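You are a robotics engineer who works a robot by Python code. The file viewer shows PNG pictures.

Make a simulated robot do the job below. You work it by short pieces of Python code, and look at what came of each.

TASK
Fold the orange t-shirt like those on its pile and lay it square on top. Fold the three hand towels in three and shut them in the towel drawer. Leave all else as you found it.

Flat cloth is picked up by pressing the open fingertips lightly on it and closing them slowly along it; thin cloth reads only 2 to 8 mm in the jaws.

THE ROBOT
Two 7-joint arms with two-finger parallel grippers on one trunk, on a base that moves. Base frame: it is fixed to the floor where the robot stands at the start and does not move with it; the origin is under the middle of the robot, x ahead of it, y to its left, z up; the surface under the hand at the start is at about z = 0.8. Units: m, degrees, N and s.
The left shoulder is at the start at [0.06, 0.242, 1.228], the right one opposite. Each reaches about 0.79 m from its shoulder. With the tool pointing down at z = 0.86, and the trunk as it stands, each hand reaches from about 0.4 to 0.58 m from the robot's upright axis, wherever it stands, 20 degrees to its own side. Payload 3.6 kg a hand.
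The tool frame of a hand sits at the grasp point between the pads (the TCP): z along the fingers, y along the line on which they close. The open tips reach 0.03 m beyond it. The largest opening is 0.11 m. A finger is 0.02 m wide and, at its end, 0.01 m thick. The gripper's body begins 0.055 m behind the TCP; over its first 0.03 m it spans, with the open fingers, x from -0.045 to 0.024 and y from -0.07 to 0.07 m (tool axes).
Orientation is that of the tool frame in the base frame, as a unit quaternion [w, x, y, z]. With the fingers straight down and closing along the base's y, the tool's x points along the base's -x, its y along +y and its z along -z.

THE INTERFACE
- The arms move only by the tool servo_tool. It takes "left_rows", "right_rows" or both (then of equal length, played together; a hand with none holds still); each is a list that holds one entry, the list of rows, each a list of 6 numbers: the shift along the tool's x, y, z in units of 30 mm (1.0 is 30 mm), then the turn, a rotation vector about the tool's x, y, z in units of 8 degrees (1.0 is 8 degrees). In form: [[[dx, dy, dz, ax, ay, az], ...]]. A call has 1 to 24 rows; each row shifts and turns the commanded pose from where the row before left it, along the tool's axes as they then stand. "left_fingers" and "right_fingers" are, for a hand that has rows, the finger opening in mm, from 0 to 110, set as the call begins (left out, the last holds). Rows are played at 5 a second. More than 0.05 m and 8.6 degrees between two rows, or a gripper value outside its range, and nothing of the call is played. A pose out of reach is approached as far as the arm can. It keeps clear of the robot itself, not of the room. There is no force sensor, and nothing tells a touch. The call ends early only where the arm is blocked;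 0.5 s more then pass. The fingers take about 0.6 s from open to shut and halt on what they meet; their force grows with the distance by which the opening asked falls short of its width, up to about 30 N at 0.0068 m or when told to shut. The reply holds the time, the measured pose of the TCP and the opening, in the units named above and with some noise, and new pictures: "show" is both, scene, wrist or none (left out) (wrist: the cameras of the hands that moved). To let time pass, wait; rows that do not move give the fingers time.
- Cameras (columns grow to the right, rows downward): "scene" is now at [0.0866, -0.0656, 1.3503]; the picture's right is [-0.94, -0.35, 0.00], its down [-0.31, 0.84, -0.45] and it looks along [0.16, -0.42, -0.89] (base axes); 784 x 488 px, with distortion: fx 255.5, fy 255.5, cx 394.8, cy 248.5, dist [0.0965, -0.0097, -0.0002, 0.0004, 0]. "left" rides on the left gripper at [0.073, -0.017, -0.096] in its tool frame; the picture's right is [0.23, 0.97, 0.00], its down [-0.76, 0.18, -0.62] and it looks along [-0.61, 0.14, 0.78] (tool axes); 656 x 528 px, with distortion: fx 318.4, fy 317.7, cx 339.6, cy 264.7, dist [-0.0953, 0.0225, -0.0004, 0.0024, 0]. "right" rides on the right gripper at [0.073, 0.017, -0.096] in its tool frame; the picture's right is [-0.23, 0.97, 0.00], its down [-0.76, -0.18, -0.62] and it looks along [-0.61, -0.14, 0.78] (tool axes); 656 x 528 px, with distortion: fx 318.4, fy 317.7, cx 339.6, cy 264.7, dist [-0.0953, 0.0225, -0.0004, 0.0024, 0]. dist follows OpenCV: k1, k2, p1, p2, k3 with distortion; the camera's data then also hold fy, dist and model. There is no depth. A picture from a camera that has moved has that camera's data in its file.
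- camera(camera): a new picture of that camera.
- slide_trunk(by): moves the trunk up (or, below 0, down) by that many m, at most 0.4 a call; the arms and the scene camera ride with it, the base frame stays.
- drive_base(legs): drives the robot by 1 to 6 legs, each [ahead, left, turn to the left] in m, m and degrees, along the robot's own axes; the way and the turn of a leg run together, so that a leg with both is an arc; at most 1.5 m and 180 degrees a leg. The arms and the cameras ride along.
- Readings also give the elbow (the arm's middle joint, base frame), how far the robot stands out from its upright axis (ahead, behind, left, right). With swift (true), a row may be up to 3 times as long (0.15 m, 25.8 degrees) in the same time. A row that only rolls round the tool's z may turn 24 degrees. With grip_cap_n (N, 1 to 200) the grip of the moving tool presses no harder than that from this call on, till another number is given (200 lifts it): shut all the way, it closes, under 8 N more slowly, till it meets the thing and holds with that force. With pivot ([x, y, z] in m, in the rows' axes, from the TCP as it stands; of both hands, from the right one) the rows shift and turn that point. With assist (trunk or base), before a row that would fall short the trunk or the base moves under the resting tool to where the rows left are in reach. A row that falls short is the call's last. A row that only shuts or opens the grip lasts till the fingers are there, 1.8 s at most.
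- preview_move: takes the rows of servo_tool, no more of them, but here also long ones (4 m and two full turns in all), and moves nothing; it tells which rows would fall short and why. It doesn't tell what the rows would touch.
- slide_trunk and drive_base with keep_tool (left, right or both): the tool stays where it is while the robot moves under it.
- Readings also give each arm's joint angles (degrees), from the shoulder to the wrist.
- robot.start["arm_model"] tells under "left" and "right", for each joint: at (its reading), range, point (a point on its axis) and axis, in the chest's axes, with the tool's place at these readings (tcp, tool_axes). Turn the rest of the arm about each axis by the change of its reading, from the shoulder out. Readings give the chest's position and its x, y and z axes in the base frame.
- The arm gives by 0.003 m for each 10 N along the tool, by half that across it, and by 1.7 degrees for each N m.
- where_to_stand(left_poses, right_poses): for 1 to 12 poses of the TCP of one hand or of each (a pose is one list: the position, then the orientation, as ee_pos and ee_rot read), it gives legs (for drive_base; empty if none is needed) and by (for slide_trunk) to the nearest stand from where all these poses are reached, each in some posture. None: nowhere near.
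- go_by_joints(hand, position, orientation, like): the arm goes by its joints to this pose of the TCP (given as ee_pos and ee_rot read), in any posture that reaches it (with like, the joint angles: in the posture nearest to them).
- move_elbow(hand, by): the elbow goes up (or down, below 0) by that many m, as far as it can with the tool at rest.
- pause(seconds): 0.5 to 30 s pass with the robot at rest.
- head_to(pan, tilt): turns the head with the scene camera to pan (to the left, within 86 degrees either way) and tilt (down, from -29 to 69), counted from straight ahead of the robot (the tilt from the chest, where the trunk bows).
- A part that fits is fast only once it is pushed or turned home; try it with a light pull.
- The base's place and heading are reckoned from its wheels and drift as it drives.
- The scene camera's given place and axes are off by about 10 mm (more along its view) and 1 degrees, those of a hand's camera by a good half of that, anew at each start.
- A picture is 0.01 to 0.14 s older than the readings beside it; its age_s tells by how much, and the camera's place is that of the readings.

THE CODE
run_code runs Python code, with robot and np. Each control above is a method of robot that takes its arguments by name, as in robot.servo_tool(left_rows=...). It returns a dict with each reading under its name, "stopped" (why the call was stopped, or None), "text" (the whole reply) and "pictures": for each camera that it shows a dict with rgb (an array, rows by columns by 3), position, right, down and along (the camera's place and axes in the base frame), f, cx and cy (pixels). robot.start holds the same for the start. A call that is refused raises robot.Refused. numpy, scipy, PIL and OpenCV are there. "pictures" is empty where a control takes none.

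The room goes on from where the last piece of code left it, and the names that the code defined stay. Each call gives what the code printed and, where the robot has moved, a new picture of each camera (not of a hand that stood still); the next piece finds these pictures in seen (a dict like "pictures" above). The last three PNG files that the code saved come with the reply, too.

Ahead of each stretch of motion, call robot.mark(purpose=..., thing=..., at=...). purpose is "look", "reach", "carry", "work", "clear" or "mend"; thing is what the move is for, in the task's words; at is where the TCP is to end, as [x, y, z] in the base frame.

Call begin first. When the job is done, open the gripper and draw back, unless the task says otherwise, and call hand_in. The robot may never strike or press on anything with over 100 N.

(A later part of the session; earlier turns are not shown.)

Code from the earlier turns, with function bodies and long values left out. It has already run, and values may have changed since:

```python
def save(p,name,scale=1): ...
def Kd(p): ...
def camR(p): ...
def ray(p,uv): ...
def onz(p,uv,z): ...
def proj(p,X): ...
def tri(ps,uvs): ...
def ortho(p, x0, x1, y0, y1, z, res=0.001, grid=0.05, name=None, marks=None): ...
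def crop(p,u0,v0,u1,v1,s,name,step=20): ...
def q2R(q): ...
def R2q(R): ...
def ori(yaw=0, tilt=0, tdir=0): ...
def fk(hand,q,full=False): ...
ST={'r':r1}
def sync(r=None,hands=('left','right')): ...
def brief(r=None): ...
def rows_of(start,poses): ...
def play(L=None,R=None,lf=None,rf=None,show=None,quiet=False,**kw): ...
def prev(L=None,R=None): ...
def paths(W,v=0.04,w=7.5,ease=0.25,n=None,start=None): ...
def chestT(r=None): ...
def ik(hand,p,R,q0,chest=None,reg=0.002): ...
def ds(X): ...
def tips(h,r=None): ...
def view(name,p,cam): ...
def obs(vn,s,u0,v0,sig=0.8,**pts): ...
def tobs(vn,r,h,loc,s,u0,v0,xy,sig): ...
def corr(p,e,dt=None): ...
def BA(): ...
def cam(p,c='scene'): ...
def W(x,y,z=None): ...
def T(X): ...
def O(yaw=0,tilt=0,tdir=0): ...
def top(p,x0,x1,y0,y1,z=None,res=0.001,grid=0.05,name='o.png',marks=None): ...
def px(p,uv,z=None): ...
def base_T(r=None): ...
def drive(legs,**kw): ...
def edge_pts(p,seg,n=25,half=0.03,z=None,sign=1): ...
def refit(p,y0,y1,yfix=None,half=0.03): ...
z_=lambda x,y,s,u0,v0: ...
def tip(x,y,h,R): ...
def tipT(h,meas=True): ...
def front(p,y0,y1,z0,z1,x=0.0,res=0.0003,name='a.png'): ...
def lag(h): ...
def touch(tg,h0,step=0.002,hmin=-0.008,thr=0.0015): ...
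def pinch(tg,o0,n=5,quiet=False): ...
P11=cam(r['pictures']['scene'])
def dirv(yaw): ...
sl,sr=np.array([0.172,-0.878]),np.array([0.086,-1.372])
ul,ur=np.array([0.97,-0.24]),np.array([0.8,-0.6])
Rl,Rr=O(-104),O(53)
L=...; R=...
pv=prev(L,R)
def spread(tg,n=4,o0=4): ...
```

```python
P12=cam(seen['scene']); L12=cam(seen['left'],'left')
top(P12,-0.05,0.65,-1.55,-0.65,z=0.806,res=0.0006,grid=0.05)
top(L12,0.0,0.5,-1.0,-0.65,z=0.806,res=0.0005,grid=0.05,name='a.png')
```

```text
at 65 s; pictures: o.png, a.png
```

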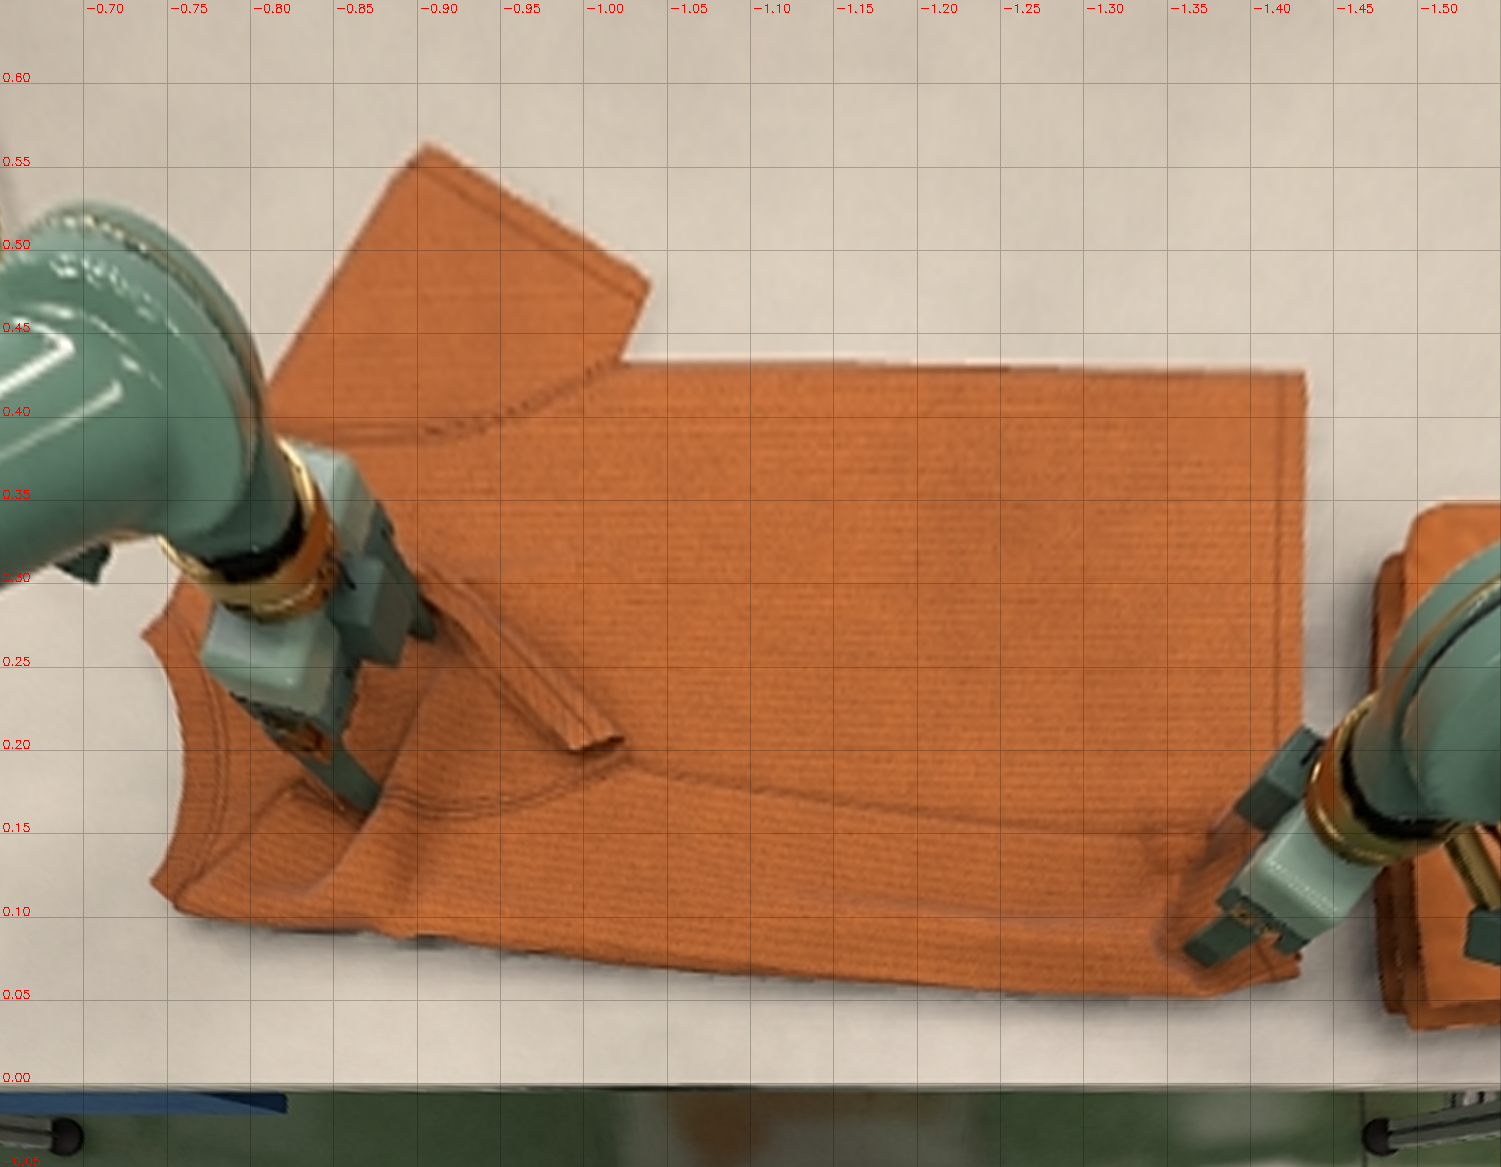

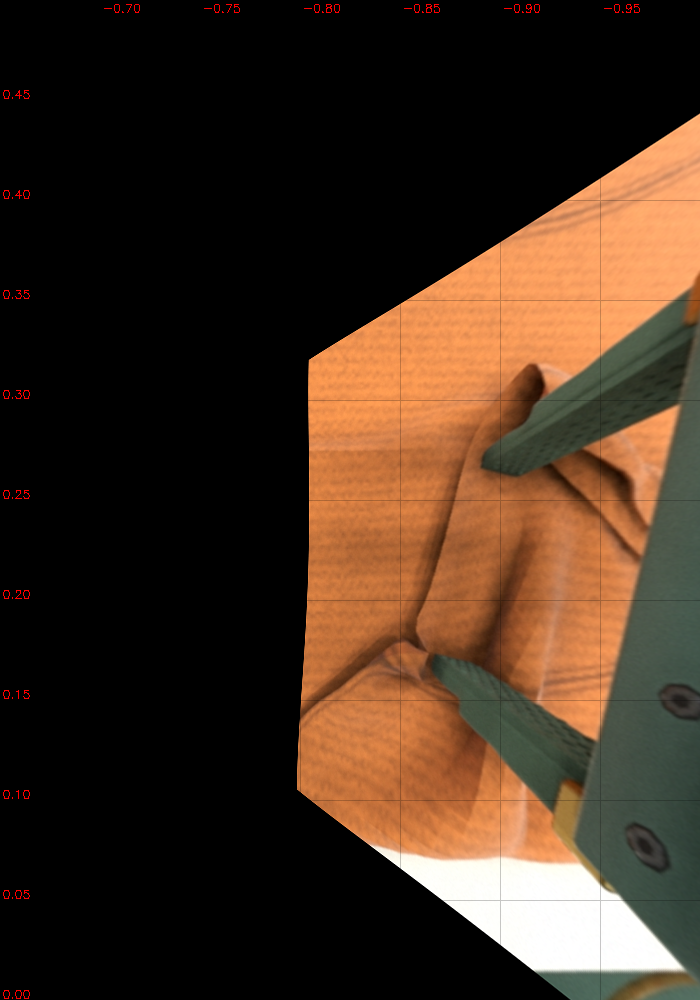

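```python
c=tipT('left',False); print(c)
robot.mark(purpose="mend",thing="orange t-shirt",at=tip(c[0]-0.045,c[1]+0.008,0.005,Rl)[0].tolist())
L,_=paths({'left':[tip(c[0]-0.045,c[1]+0.008,0.005,Rl)]},v=0.01,ease=0.5)
r=play(L,None,show='both')
P13=cam(r['pictures']['scene'])
top(P13,-0.05,0.65,-1.55,-0.65,z=0.806,res=0.0006,grid=0.05)
```

```text
[ 0.2166 -0.889   0.0055]
t=66.7 stopped=None
 left p=[0.3084, -0.8274, 0.8369] err_mm=[2.1, -1.6, 1.9] ang=0.2 open=0.0952 q=[54.7, 51.9, -75.2, 109.0, 89.2, -96.4, -18.3] elbow=[0.2061, -0.5629, 1.0891]
 right p=[0.095, -1.2936, 0.8373] err_mm=[-0.3, -0.6, 1.8] ang=0.3 open=0.0633 q=[34.1, 55.9, -57.2, 121.2, 85.3, -104.9, 36.0] elbow=[-0.143, -1.4551, 1.061]
 base=[-0.1518, -0.9464, -17.5] chest=[-0.1135, -0.954, 1.2287] out=[0.47, 0.3, 0.54, 0.56]
at 67 s; pictures: scene, left, o.png
```

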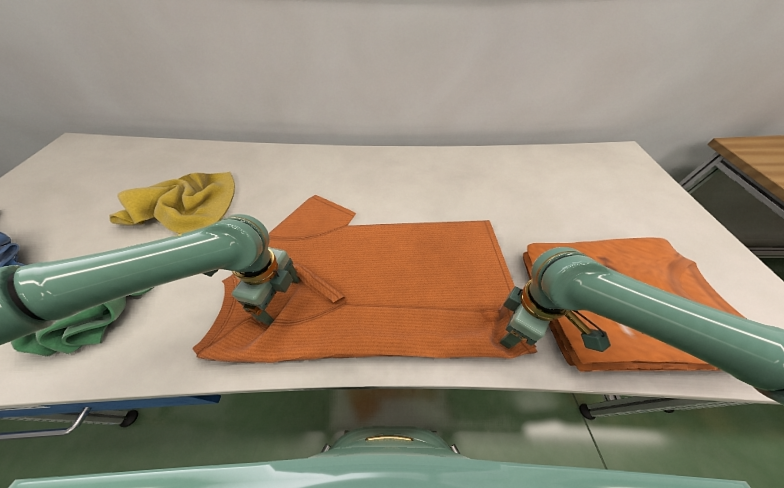

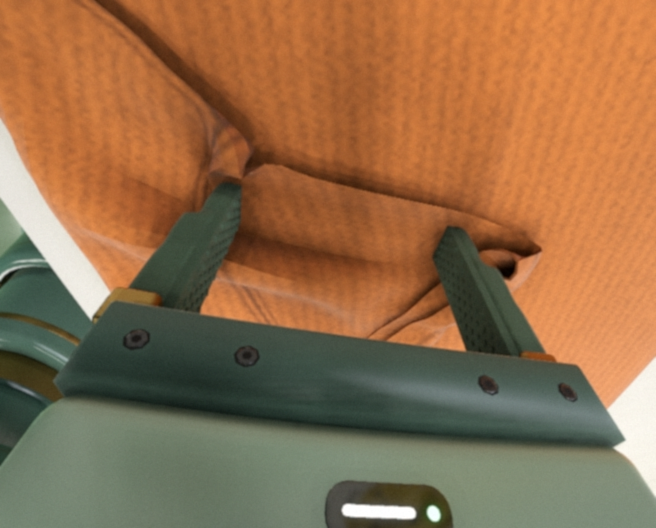

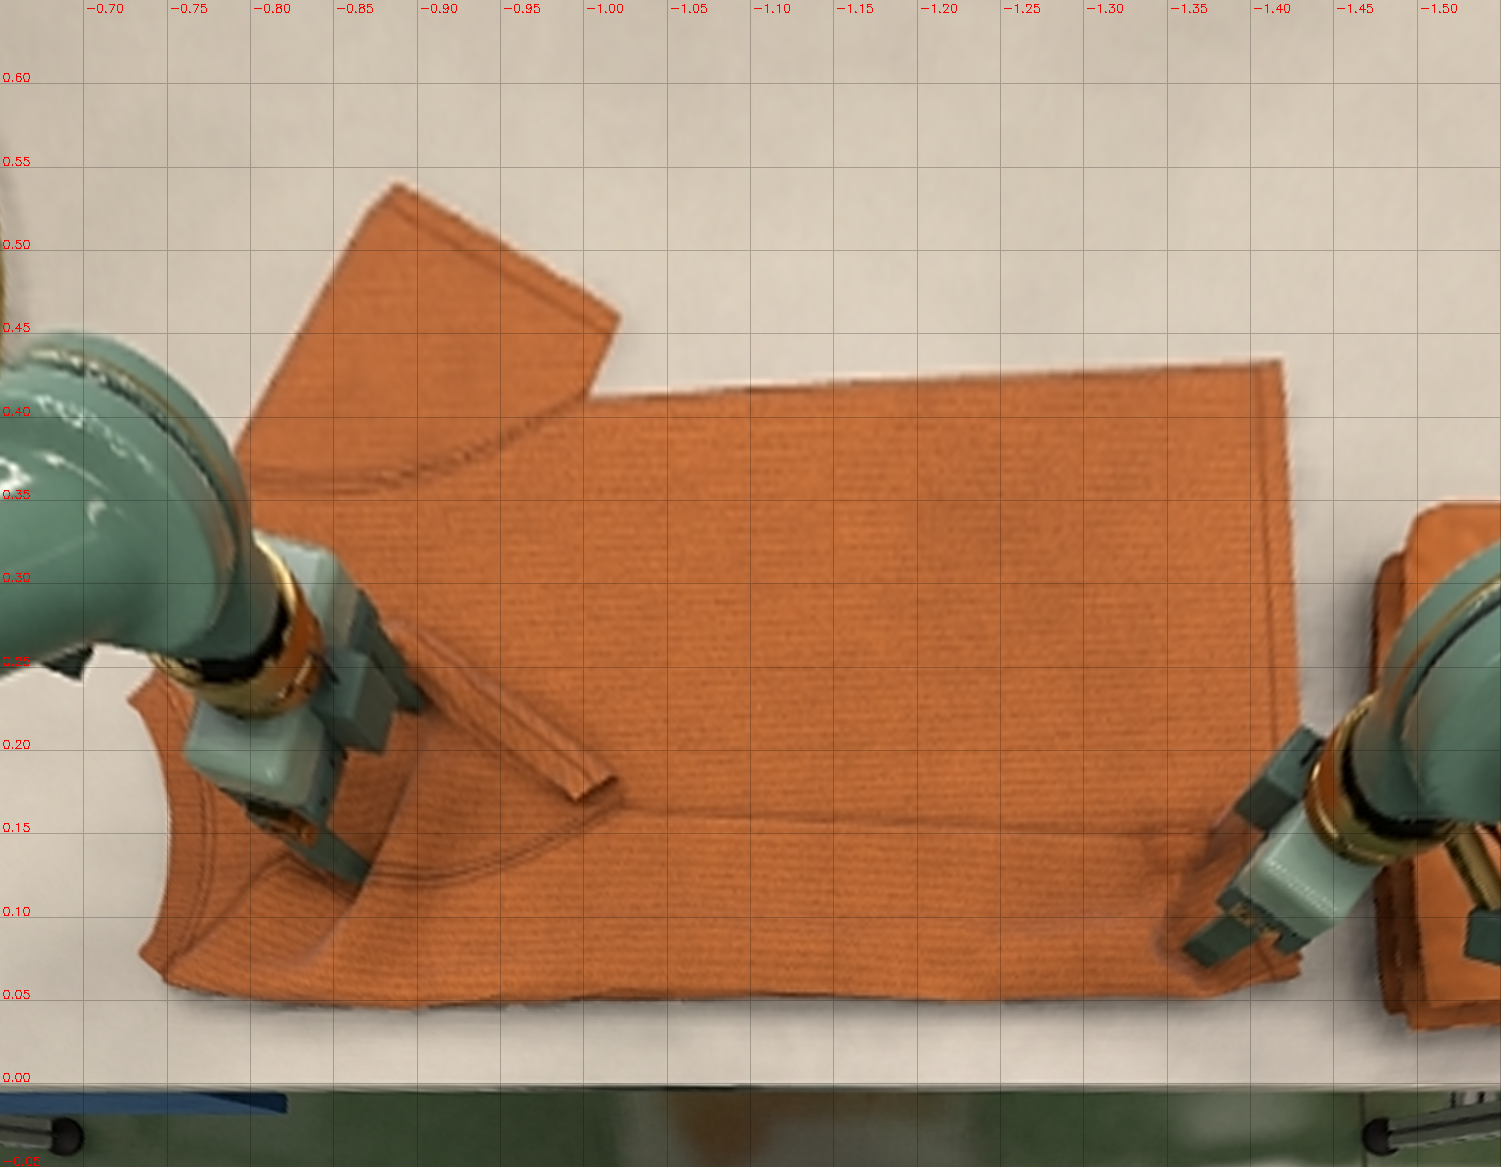

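```python
cl,cr=tipT('left',False),tipT('right',False)
gl,gr=(0.51,-0.897),(0.421,-1.388)
Rl,Rr=O(0,33),O(0,10)
L,R=paths({'left':[tip(cl[0]+0.002,cl[1],0.04,O(-100)),tip(0.36,-0.89,0.10,O(-45,15)),tip(*gl,0.088,Rl)],
           'right':[tip(cr[0],cr[1]+0.002,0.04,O(50)),tip(0.29,-1.385,0.10,O(22,5)),tip(*gr,0.088,Rr)]},v=0.04,w=8.2,ease=0.3)
print(len(L)); pv=prev(L,R)
if 'every row' in pv['text']:
    robot.mark(purpose="reach",thing="orange t-shirt",at=tip(*gr,0.005,Rr)[0].tolist())
    r=play(L[:2],R[:2],quiet=True); r=play(L[2:],R[2:],lf=40,rf=40)
    r=robot.slide_trunk(by=-0.07); ST['r']=r; sync(r); brief(r); print(tipT('left'),tipT('right'))
```

```text
17
PREVIEW: every row is in reach
t=71.5 stopped=None
 left p=[0.6098, -0.9377, 0.9182] err_mm=[0.9, -0.3, -0.4] ang=0.2 open=0.0398 q=[72.0, 18.1, -62.1, 43.5, 64.2, -65.0, 43.3] elbow=[0.271, -0.747, 1.1129]
 right p=[0.3874, -1.3834, 0.9197] err_mm=[-0.3, -0.8, 0.4] ang=0.3 open=0.0405 q=[69.6, 21.1, -52.0, 50.5, 81.6, -101.0, 50.8] elbow=[0.0658, -1.3609, 1.108]
 base=[-0.1518, -0.9464, -17.5] chest=[-0.1129, -0.9543, 1.2289] out=[0.75, 0.3, 0.39, 0.41]
t=72.9 stopped=None
 left p=[0.6099, -0.937, 0.8489] err_mm=[0.0, 0.0, 0.0] ang=0.0 open=0.0398 q=[62.5, 14.8, -33.2, 55.7, 46.8, -79.1, 41.7] elbow=[0.2649, -0.7541, 0.9898]
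 right p=[0.3875, -1.3834, 0.8506] err_mm=[0.0, 0.0, 0.0] ang=0.0 open=0.0405 q=[64.1, 20.1, -36.3, 61.3, 74.7, -112.4, 55.3] elbow=[0.0679, -1.3621, 1.0]
 base=[-0.1518, -0.9463, -17.5] chest=[-0.0923, -0.9607, 1.1593] out=[0.75, 0.3, 0.38, 0.41]
[ 0.511  -0.8963  0.0183] [ 0.4212 -1.3887  0.0193]
at 73 s; pictures: scene, right, left
```

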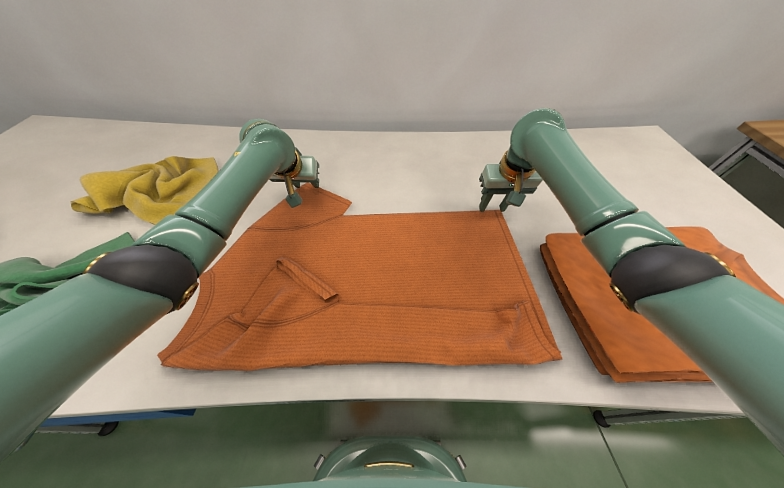

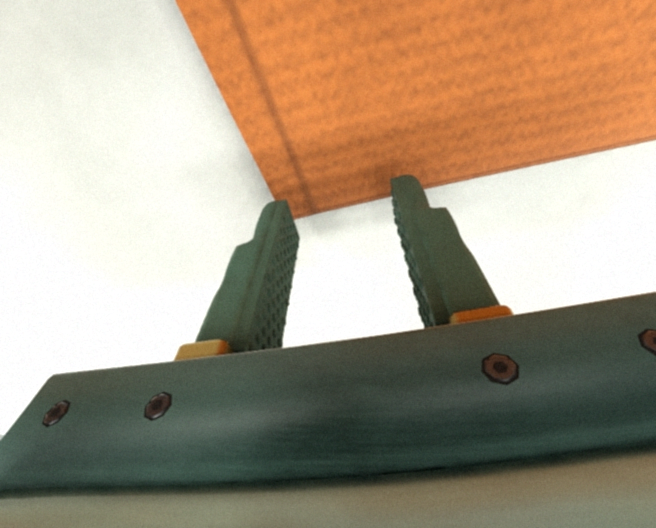

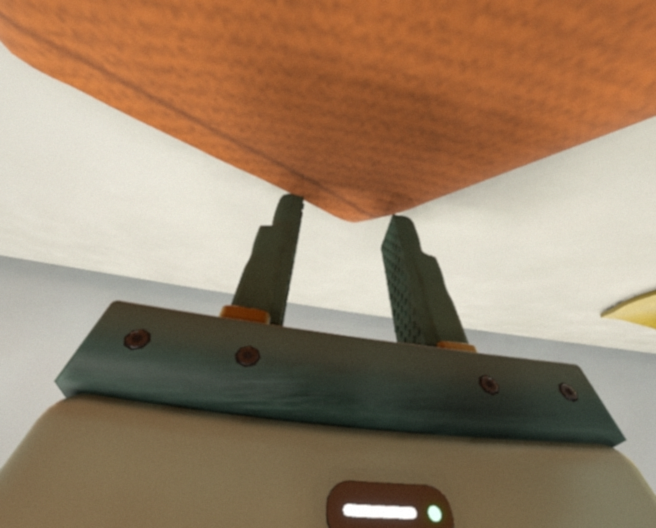

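```python
print(ST['r']['chest axes'],ST['r']['trunk travel left (down, up)'],ST['r']['head pan, tilt'])
L14=cam(seen['left'],'left'); R14=cam(seen['right'],'right'); P14=cam(seen['scene'])
print(px(L14,[(352,222),(14,56),(650,117),(400,211),(300,197)],0.804)); print(px(R14,[(289,219),(177,2),(650,137)],0.804))
print(px(P14,[(501,210),(344,215),(352,203)],0.804))
top(P14,-0.05,0.65,-1.55,-0.65,z=0.805,res=0.0006,grid=0.05)
```

```text
[[0.9378, -0.3011, -0.173], [0.3057, 0.9521, 0.0], [0.1647, -0.0529, 0.9849]] [-0.272, 0.491] [-0.1, 52.0]
[[ 0.5464 -0.8864  0.804 ]
 [ 0.4702 -1.0219  0.804 ]
 [ 0.4338 -0.816   0.804 ]
 [ 0.5229 -0.8655  0.804 ]
 [ 0.5292 -0.9185  0.804 ]]
[[ 0.4339 -1.4161  0.804 ]
 [ 0.3442 -1.4226  0.804 ]
 [ 0.425  -1.2535  0.804 ]]
[[ 0.4327 -1.4224  0.804 ]
 [ 0.4131 -1.0063  0.804 ]
 [ 0.4585 -1.023   0.804 ]]
at 73 s; pictures: o.png
```

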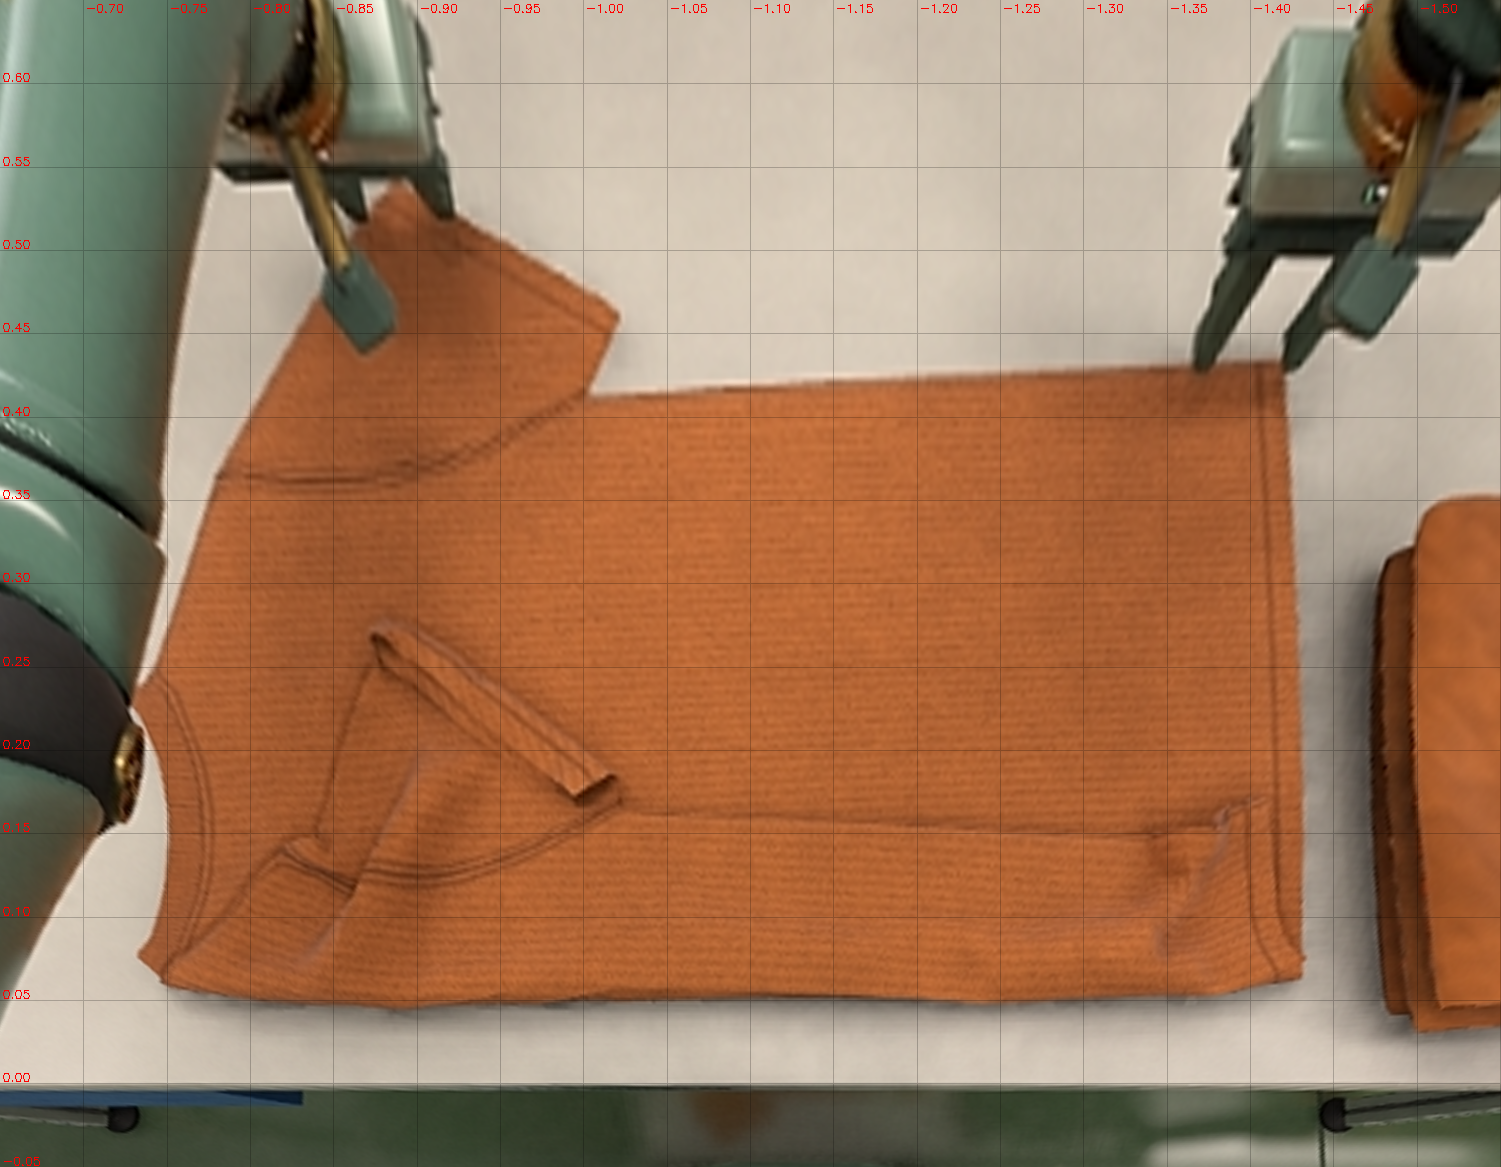

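```python
gl,gr=(0.513,-0.896),(0.420,-1.387)
Rl,Rr=O(0,26),O(0,2)
L,R=paths({'left':[tip(*gl,0.003,Rl)],'right':[tip(*gr,0.003,Rr)]},n=4,ease=0.8)
pv=prev(L,R)
if 'every row' in pv['text']:
    r=play(L+L[-1:],R+R[-1:]); print(tipT('left'),tipT('right'))
```

```text
PREVIEW: every row is in reach
t=74.2 stopped=None
 left p=[0.615, -0.9392, 0.8383] err_mm=[-0.1, -0.9, 4.0] ang=0.4 open=0.0398 q=[69.0, 10.5, -32.9, 40.8, 50.0, -79.9, 36.1] elbow=[0.2769, -0.7821, 1.0181]
 right p=[0.391, -1.3825, 0.8348] err_mm=[0.0, 0.1, 1.5] ang=0.2 open=0.0405 q=[70.2, 14.3, -37.2, 43.7, 75.5, -113.5, 50.0] elbow=[0.099, -1.339, 1.0239]
 base=[-0.1518, -0.9464, -17.5] chest=[-0.0926, -0.9606, 1.1593] out=[0.75, 0.3, 0.35, 0.37]
[ 0.5133 -0.897   0.007 ] [ 0.4199 -1.3869  0.0045]
at 74 s; pictures: scene, right, left
```

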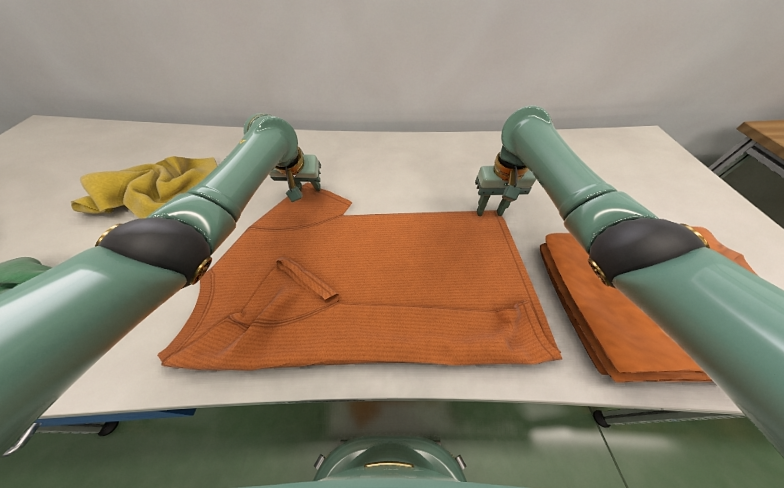

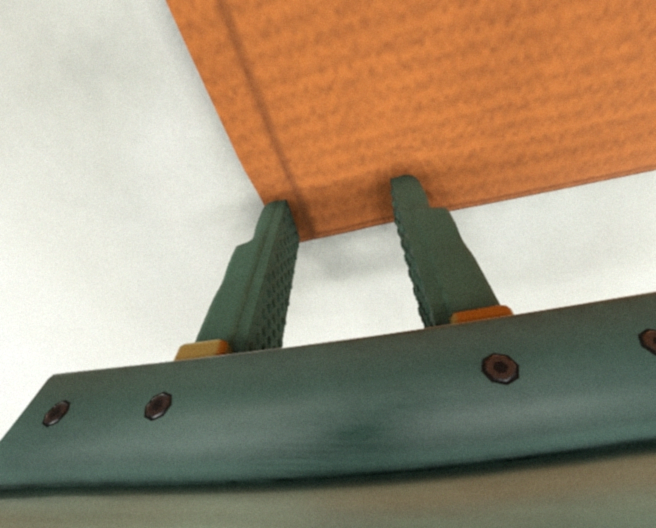

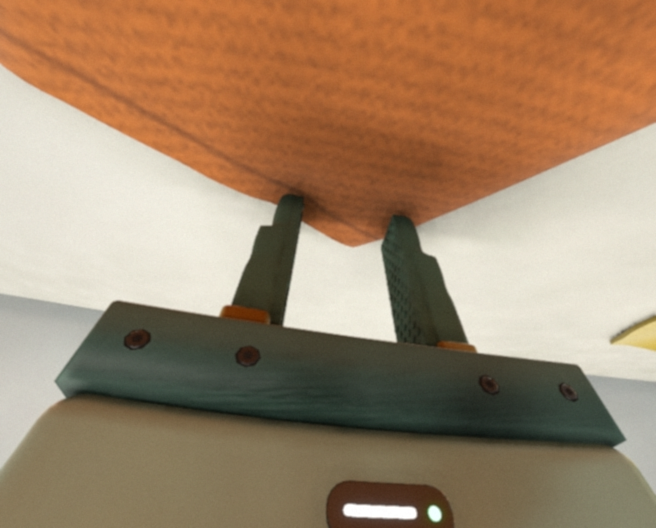

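```python
robot.mark(purpose="work",thing="orange t-shirt",at=tip(0.29,-1.37,0.025,O(0,50))[0].tolist())
r=pinch({'left':(*gl,0.005,Rl,0,-0.003),'right':(*gr,0.003,Rr,0,0.017)},40,n=4)
```

```text
t 74.9 {'left': (0.03, np.float64(0.0021)), 'right': (0.0277, np.float64(0.0014))}
t 76.1 {'left': (0.0201, np.float64(0.0024)), 'right': (0.0188, np.float64(0.0015))}
t 76.8 {'left': (0.0104, np.float64(0.0023)), 'right': (0.0101, np.float64(0.0014))}
t 77.9 {'left': (0.0037, np.float64(0.0024)), 'right': (0.0036, np.float64(0.0013))}
at 78 s; pictures: scene, right, left
```

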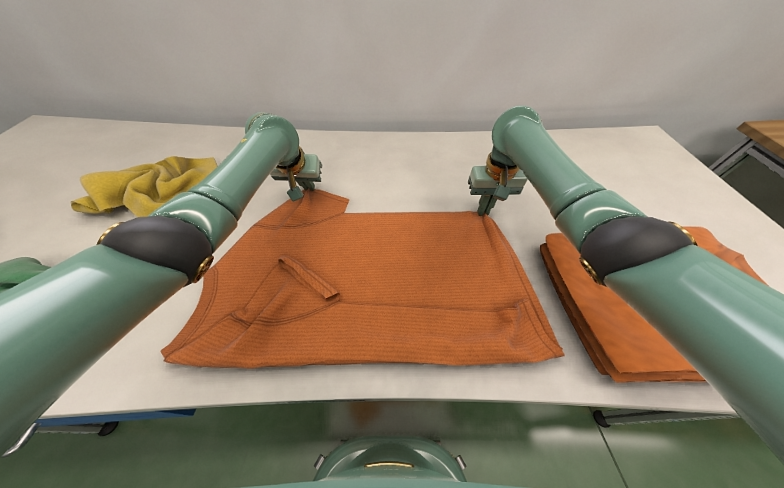

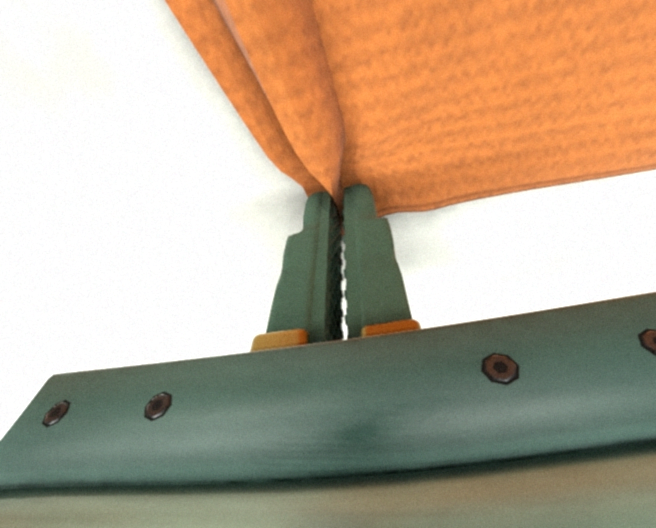

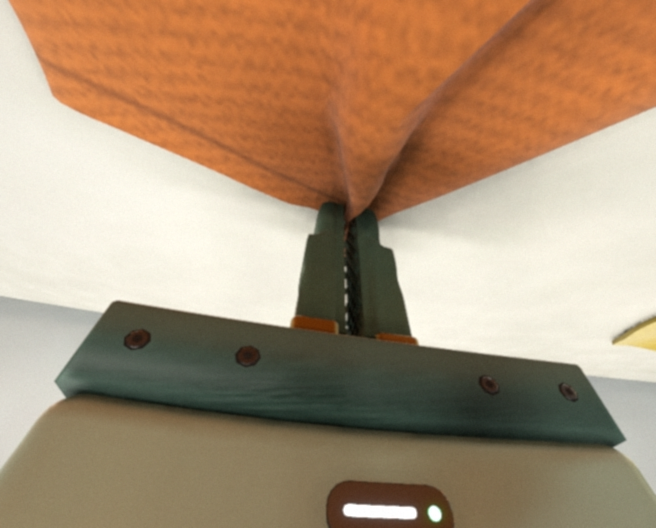

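```python
yl,yr=-0.899,-1.372
wl=[(0.465,0.06,42),(0.425,0.105,52),(0.385,0.13,55),(0.32,0.115,55),(0.25,0.07,55)]
wr=[(0.418,0.012,15),(0.405,0.028,32),(0.385,0.045,46),(0.355,0.045,55),(0.33,0.038,55)]
L,R=paths({'left':[tip(x,yl,h,O(0,t)) for x,h,t in wl],'right':[tip(x,yr,h,O(0,t)) for x,h,t in wr]},v=0.028,w=6.5,ease=0.4)
print(len(L)); pv=prev(L,R)
pv2=prev(L+[tip(0.18,yl,0.04,O(0,55))],R+[tip(0.28,yr,0.035,O(0,55))])
if 'every row' in pv['text']:
    r=play(L,R,show='both')
    P15=cam(r['pictures']['scene'])
    top(P15,-0.05,0.65,-1.55,-0.65,z=0.808,res=0.0006,grid=0.05)
```

```text
17
PREVIEW: every row is in reach
PREVIEW: left hand would fall short: row 18 (row 18: joint 4 at its end (1 is at the shoulder); short by 0.026 m and 0.0 degrees; the last pose is in reach with the trunk moved by 0.05 m; with assist the robot looks for a place from which the rows are in reach)
t=81.7 stopped=None
 left p=[0.3524, -0.859, 0.896] err_mm=[0.1, 0.0, 0.6] ang=0.4 open=0.0037 q=[10.4, 38.8, -25.2, 139.4, 26.1, -91.0, 72.4] elbow=[0.0839, -0.5681, 0.9049]
 right p=[0.2874, -1.3342, 0.8629] err_mm=[0.3, 0.1, -0.5] ang=0.3 open=0.0036 q=[25.3, 40.2, -34.6, 119.8, 25.1, -77.9, 71.6] elbow=[-0.1211, -1.4042, 0.922]
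 base=[-0.1518, -0.9464, -17.5] chest=[-0.092, -0.9608, 1.159] out=[0.57, 0.3, 0.5, 0.51]
at 82 s; pictures: scene, right, left, o.png
```

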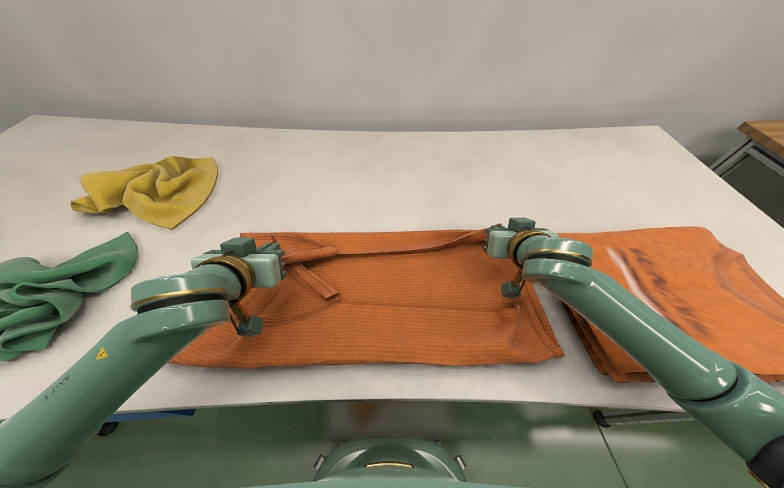

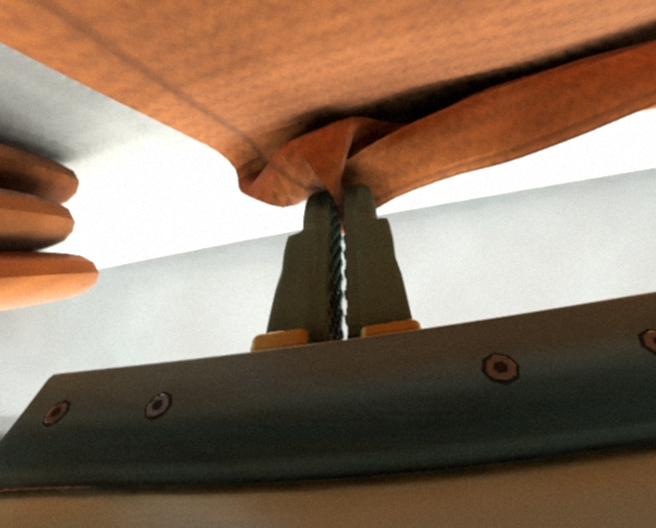

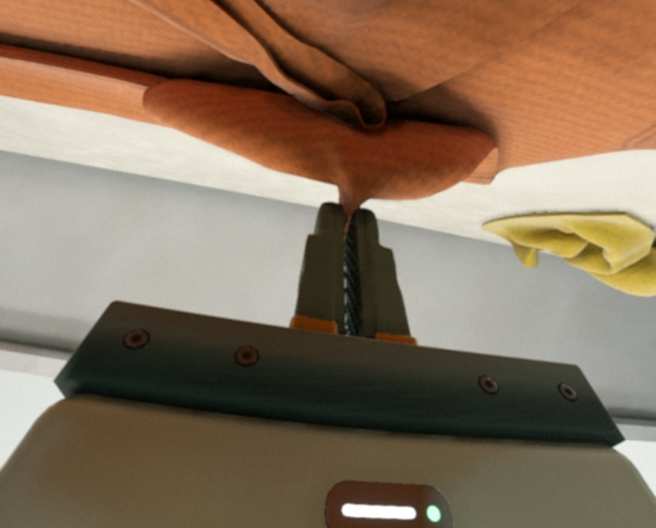

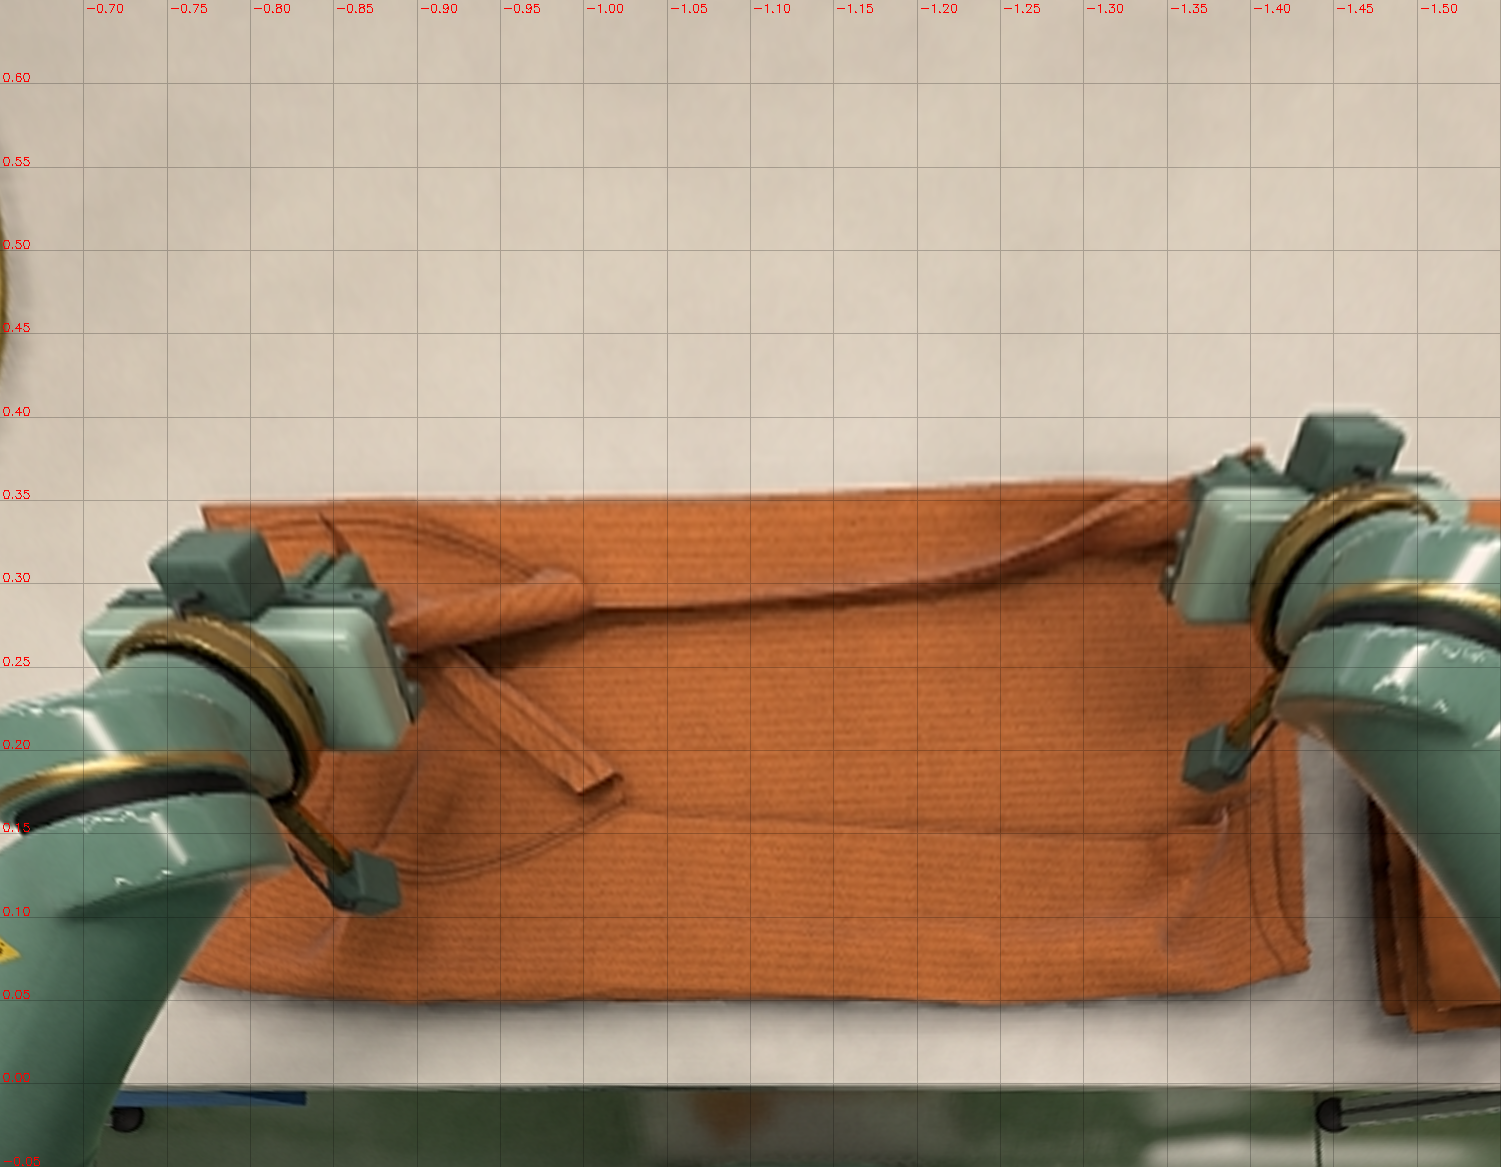

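```python
r=robot.slide_trunk(by=0.08,keep_tool='both'); ST['r']=r; sync(r); brief(r); print(tipT('left'),tipT('right'))
L,R=paths({'left':[tip(0.21,yl,0.052,O(0,55)),tip(0.165,yl,0.04,O(0,54))],'right':[tip(0.305,yr-0.003,0.034,O(0,56)),tip(0.283,yr-0.006,0.03,O(0,57))]},v=0.02,ease=0.6)
pv=prev(L,R)
if 'every row' in pv['text']:
    r=play(L,R,show='both')
    P16=cam(r['pictures']['scene'])
    top(P16,-0.05,0.65,-1.55,-0.65,z=0.81,res=0.0006,grid=0.05)
```

```text
t=84.2 stopped=None
 left p=[0.3534, -0.8587, 0.8947] err_mm=[0.0, 0.0, 0.0] ang=0.0 open=0.0037 q=[6.1, 38.3, -31.9, 123.4, 11.6, -71.8, 71.9] elbow=[0.0571, -0.5641, 0.9832]
 right p=[0.2879, -1.3342, 0.8622] err_mm=[0.0, 0.0, 0.0] ang=0.0 open=0.0036 q=[22.2, 36.6, -41.0, 102.9, 12.3, -60.6, 71.4] elbow=[-0.1331, -1.3808, 0.992]
 base=[-0.1518, -0.9464, -17.5] chest=[-0.1157, -0.9532, 1.239] out=[0.57, 0.3, 0.5, 0.49]
[ 0.2509 -0.8985  0.0692] [ 0.3306 -1.3717  0.0367]
PREVIEW: every row is in reach
t=86.0 stopped=None
 left p=[0.2709, -0.8341, 0.8663] err_mm=[-0.6, -0.4, 0.6] ang=0.3 open=0.0037 q=[-10.7, 40.8, -32.0, 130.8, -3.6, -68.6, 78.6] elbow=[-0.0089, -0.5321, 0.9942]
 right p=[0.2387, -1.326, 0.8543] err_mm=[-1.2, -0.2, -0.4] ang=0.4 open=0.0036 q=[11.9, 40.2, -38.6, 110.6, 2.9, -58.2, 76.0] elbow=[-0.182, -1.3833, 0.9908]
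 base=[-0.1518, -0.9464, -17.5] chest=[-0.1157, -0.9533, 1.2388] out=[0.52, 0.3, 0.51, 0.51]
at 86 s; pictures: scene, right, left, o.png
```

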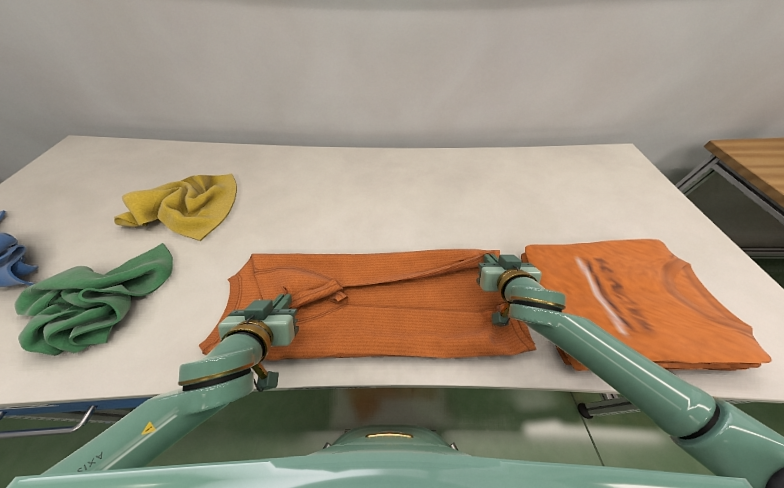

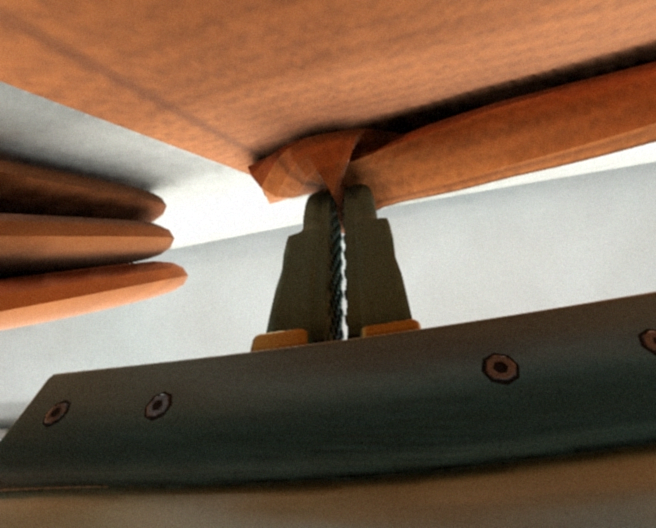

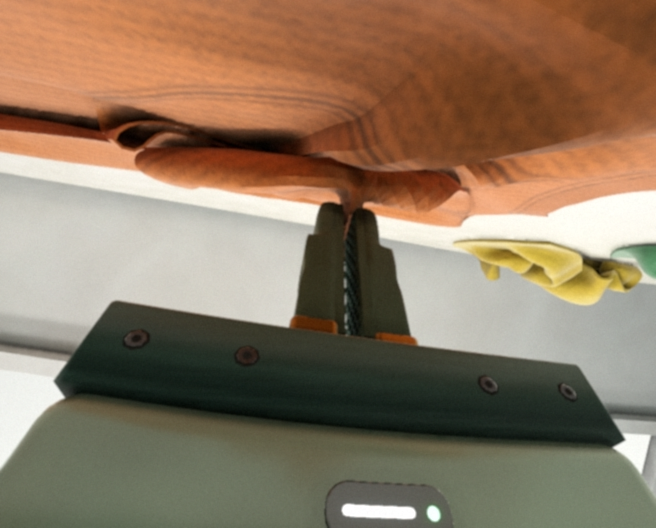

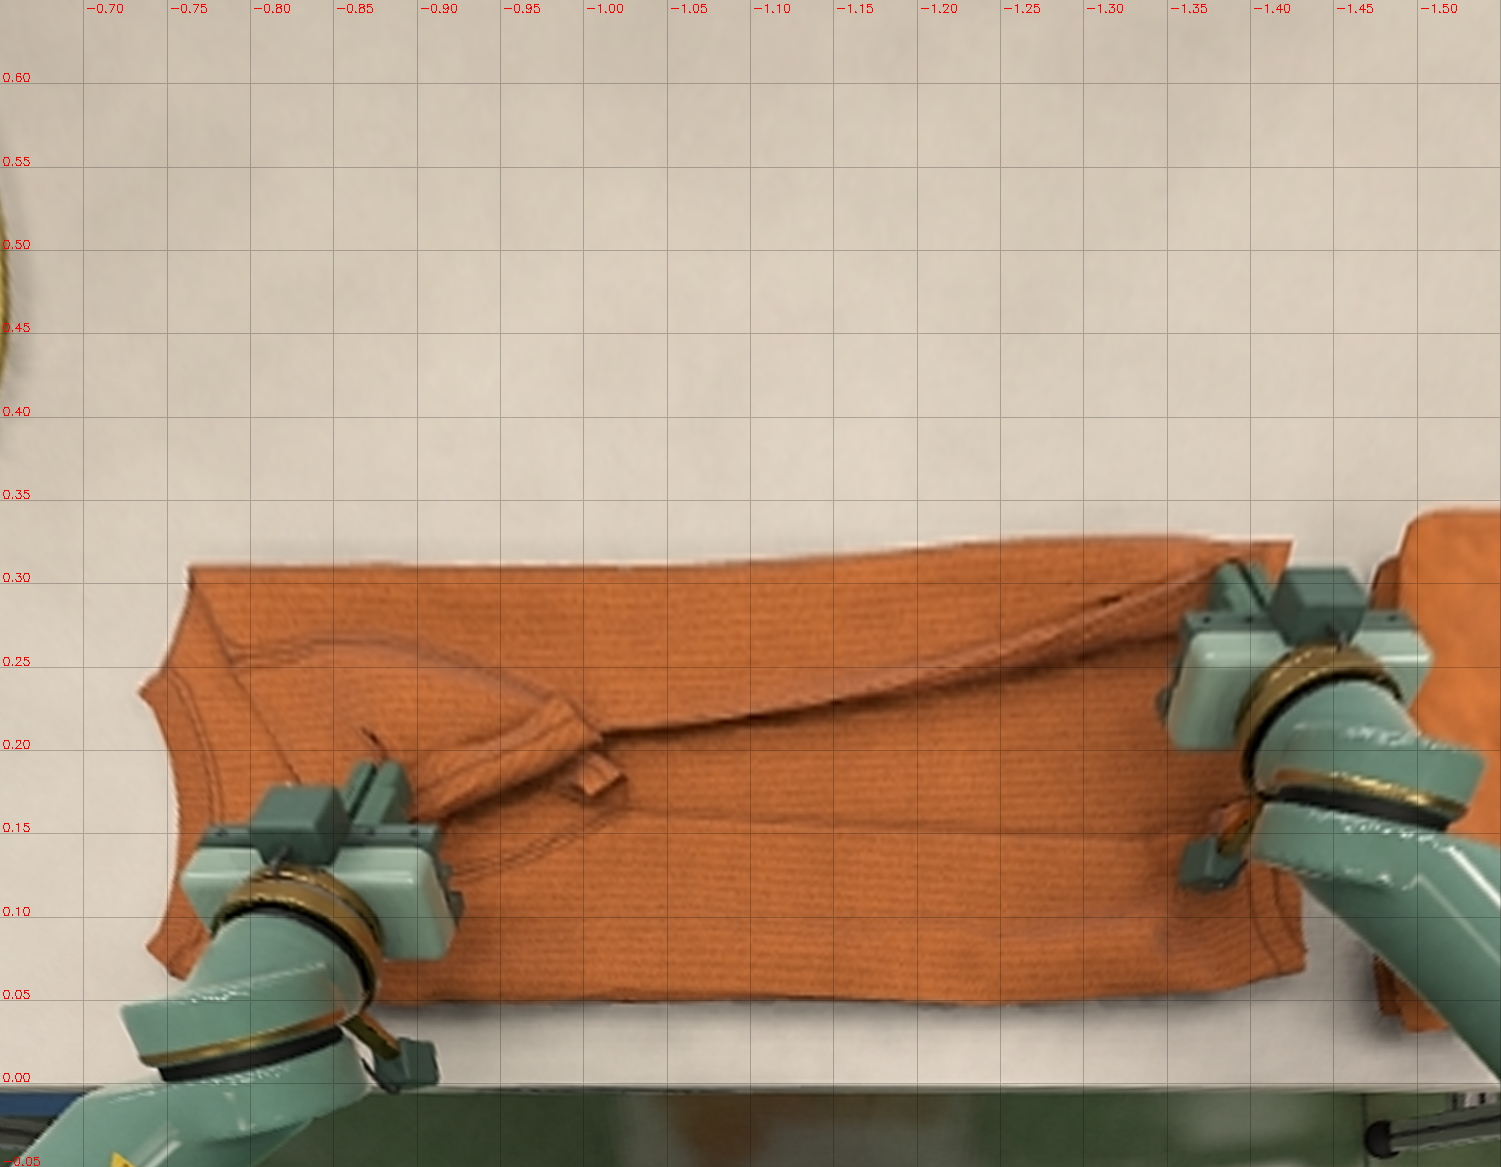

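```python
robot.mark(purpose="clear",thing="orange t-shirt",at=tip(0.22,-1.36,0.13,O(0,15))[0].tolist())
L,R=paths({'left':[tip(0.158,yl,0.033,O(0,53))],'right':[tip(0.277,yr-0.008,0.028,O(0,57))]},n=2)
r=play(L,R,lf=14,rf=14,quiet=True)
L,R=paths({'left':[tip(0.125,yl,0.04,O(0,44)),tip(0.13,yl,0.13,O(0,10))],'right':[tip(0.235,yr-0.01,0.036,O(0,52)),tip(0.19,yr,0.13,O(0,15))]},v=0.03,ease=0.4)
pv=prev(L,R)
if 'every row' in pv['text']:
    r=play(L,R,lf=36,rf=36,show='both')
    P17=cam(r['pictures']['scene'])
    top(P17,-0.05,0.45,-1.9,-0.65,z=0.81,res=0.0008,grid=0.05)
```

```text
PREVIEW: every row is in reach
t=89.7 stopped=None
 left p=[0.2555, -0.83, 0.9617] err_mm=[-0.8, -1.1, 0.4] ang=0.4 open=0.0357 q=[29.2, 45.0, -34.0, 136.7, 106.3, -145.4, 116.1] elbow=[0.1491, -0.5649, 1.0342]
 right p=[0.1687, -1.2969, 0.961] err_mm=[-0.9, 0.6, -0.6] ang=0.2 open=0.0356 q=[34.9, 44.8, -36.0, 127.1, 93.8, -131.6, 99.0] elbow=[-0.107, -1.428, 1.044]
 base=[-0.1518, -0.9464, -17.5] chest=[-0.1156, -0.9532, 1.2393] out=[0.44, 0.3, 0.52, 0.52]
at 90 s; pictures: scene, right, left, o.png
```

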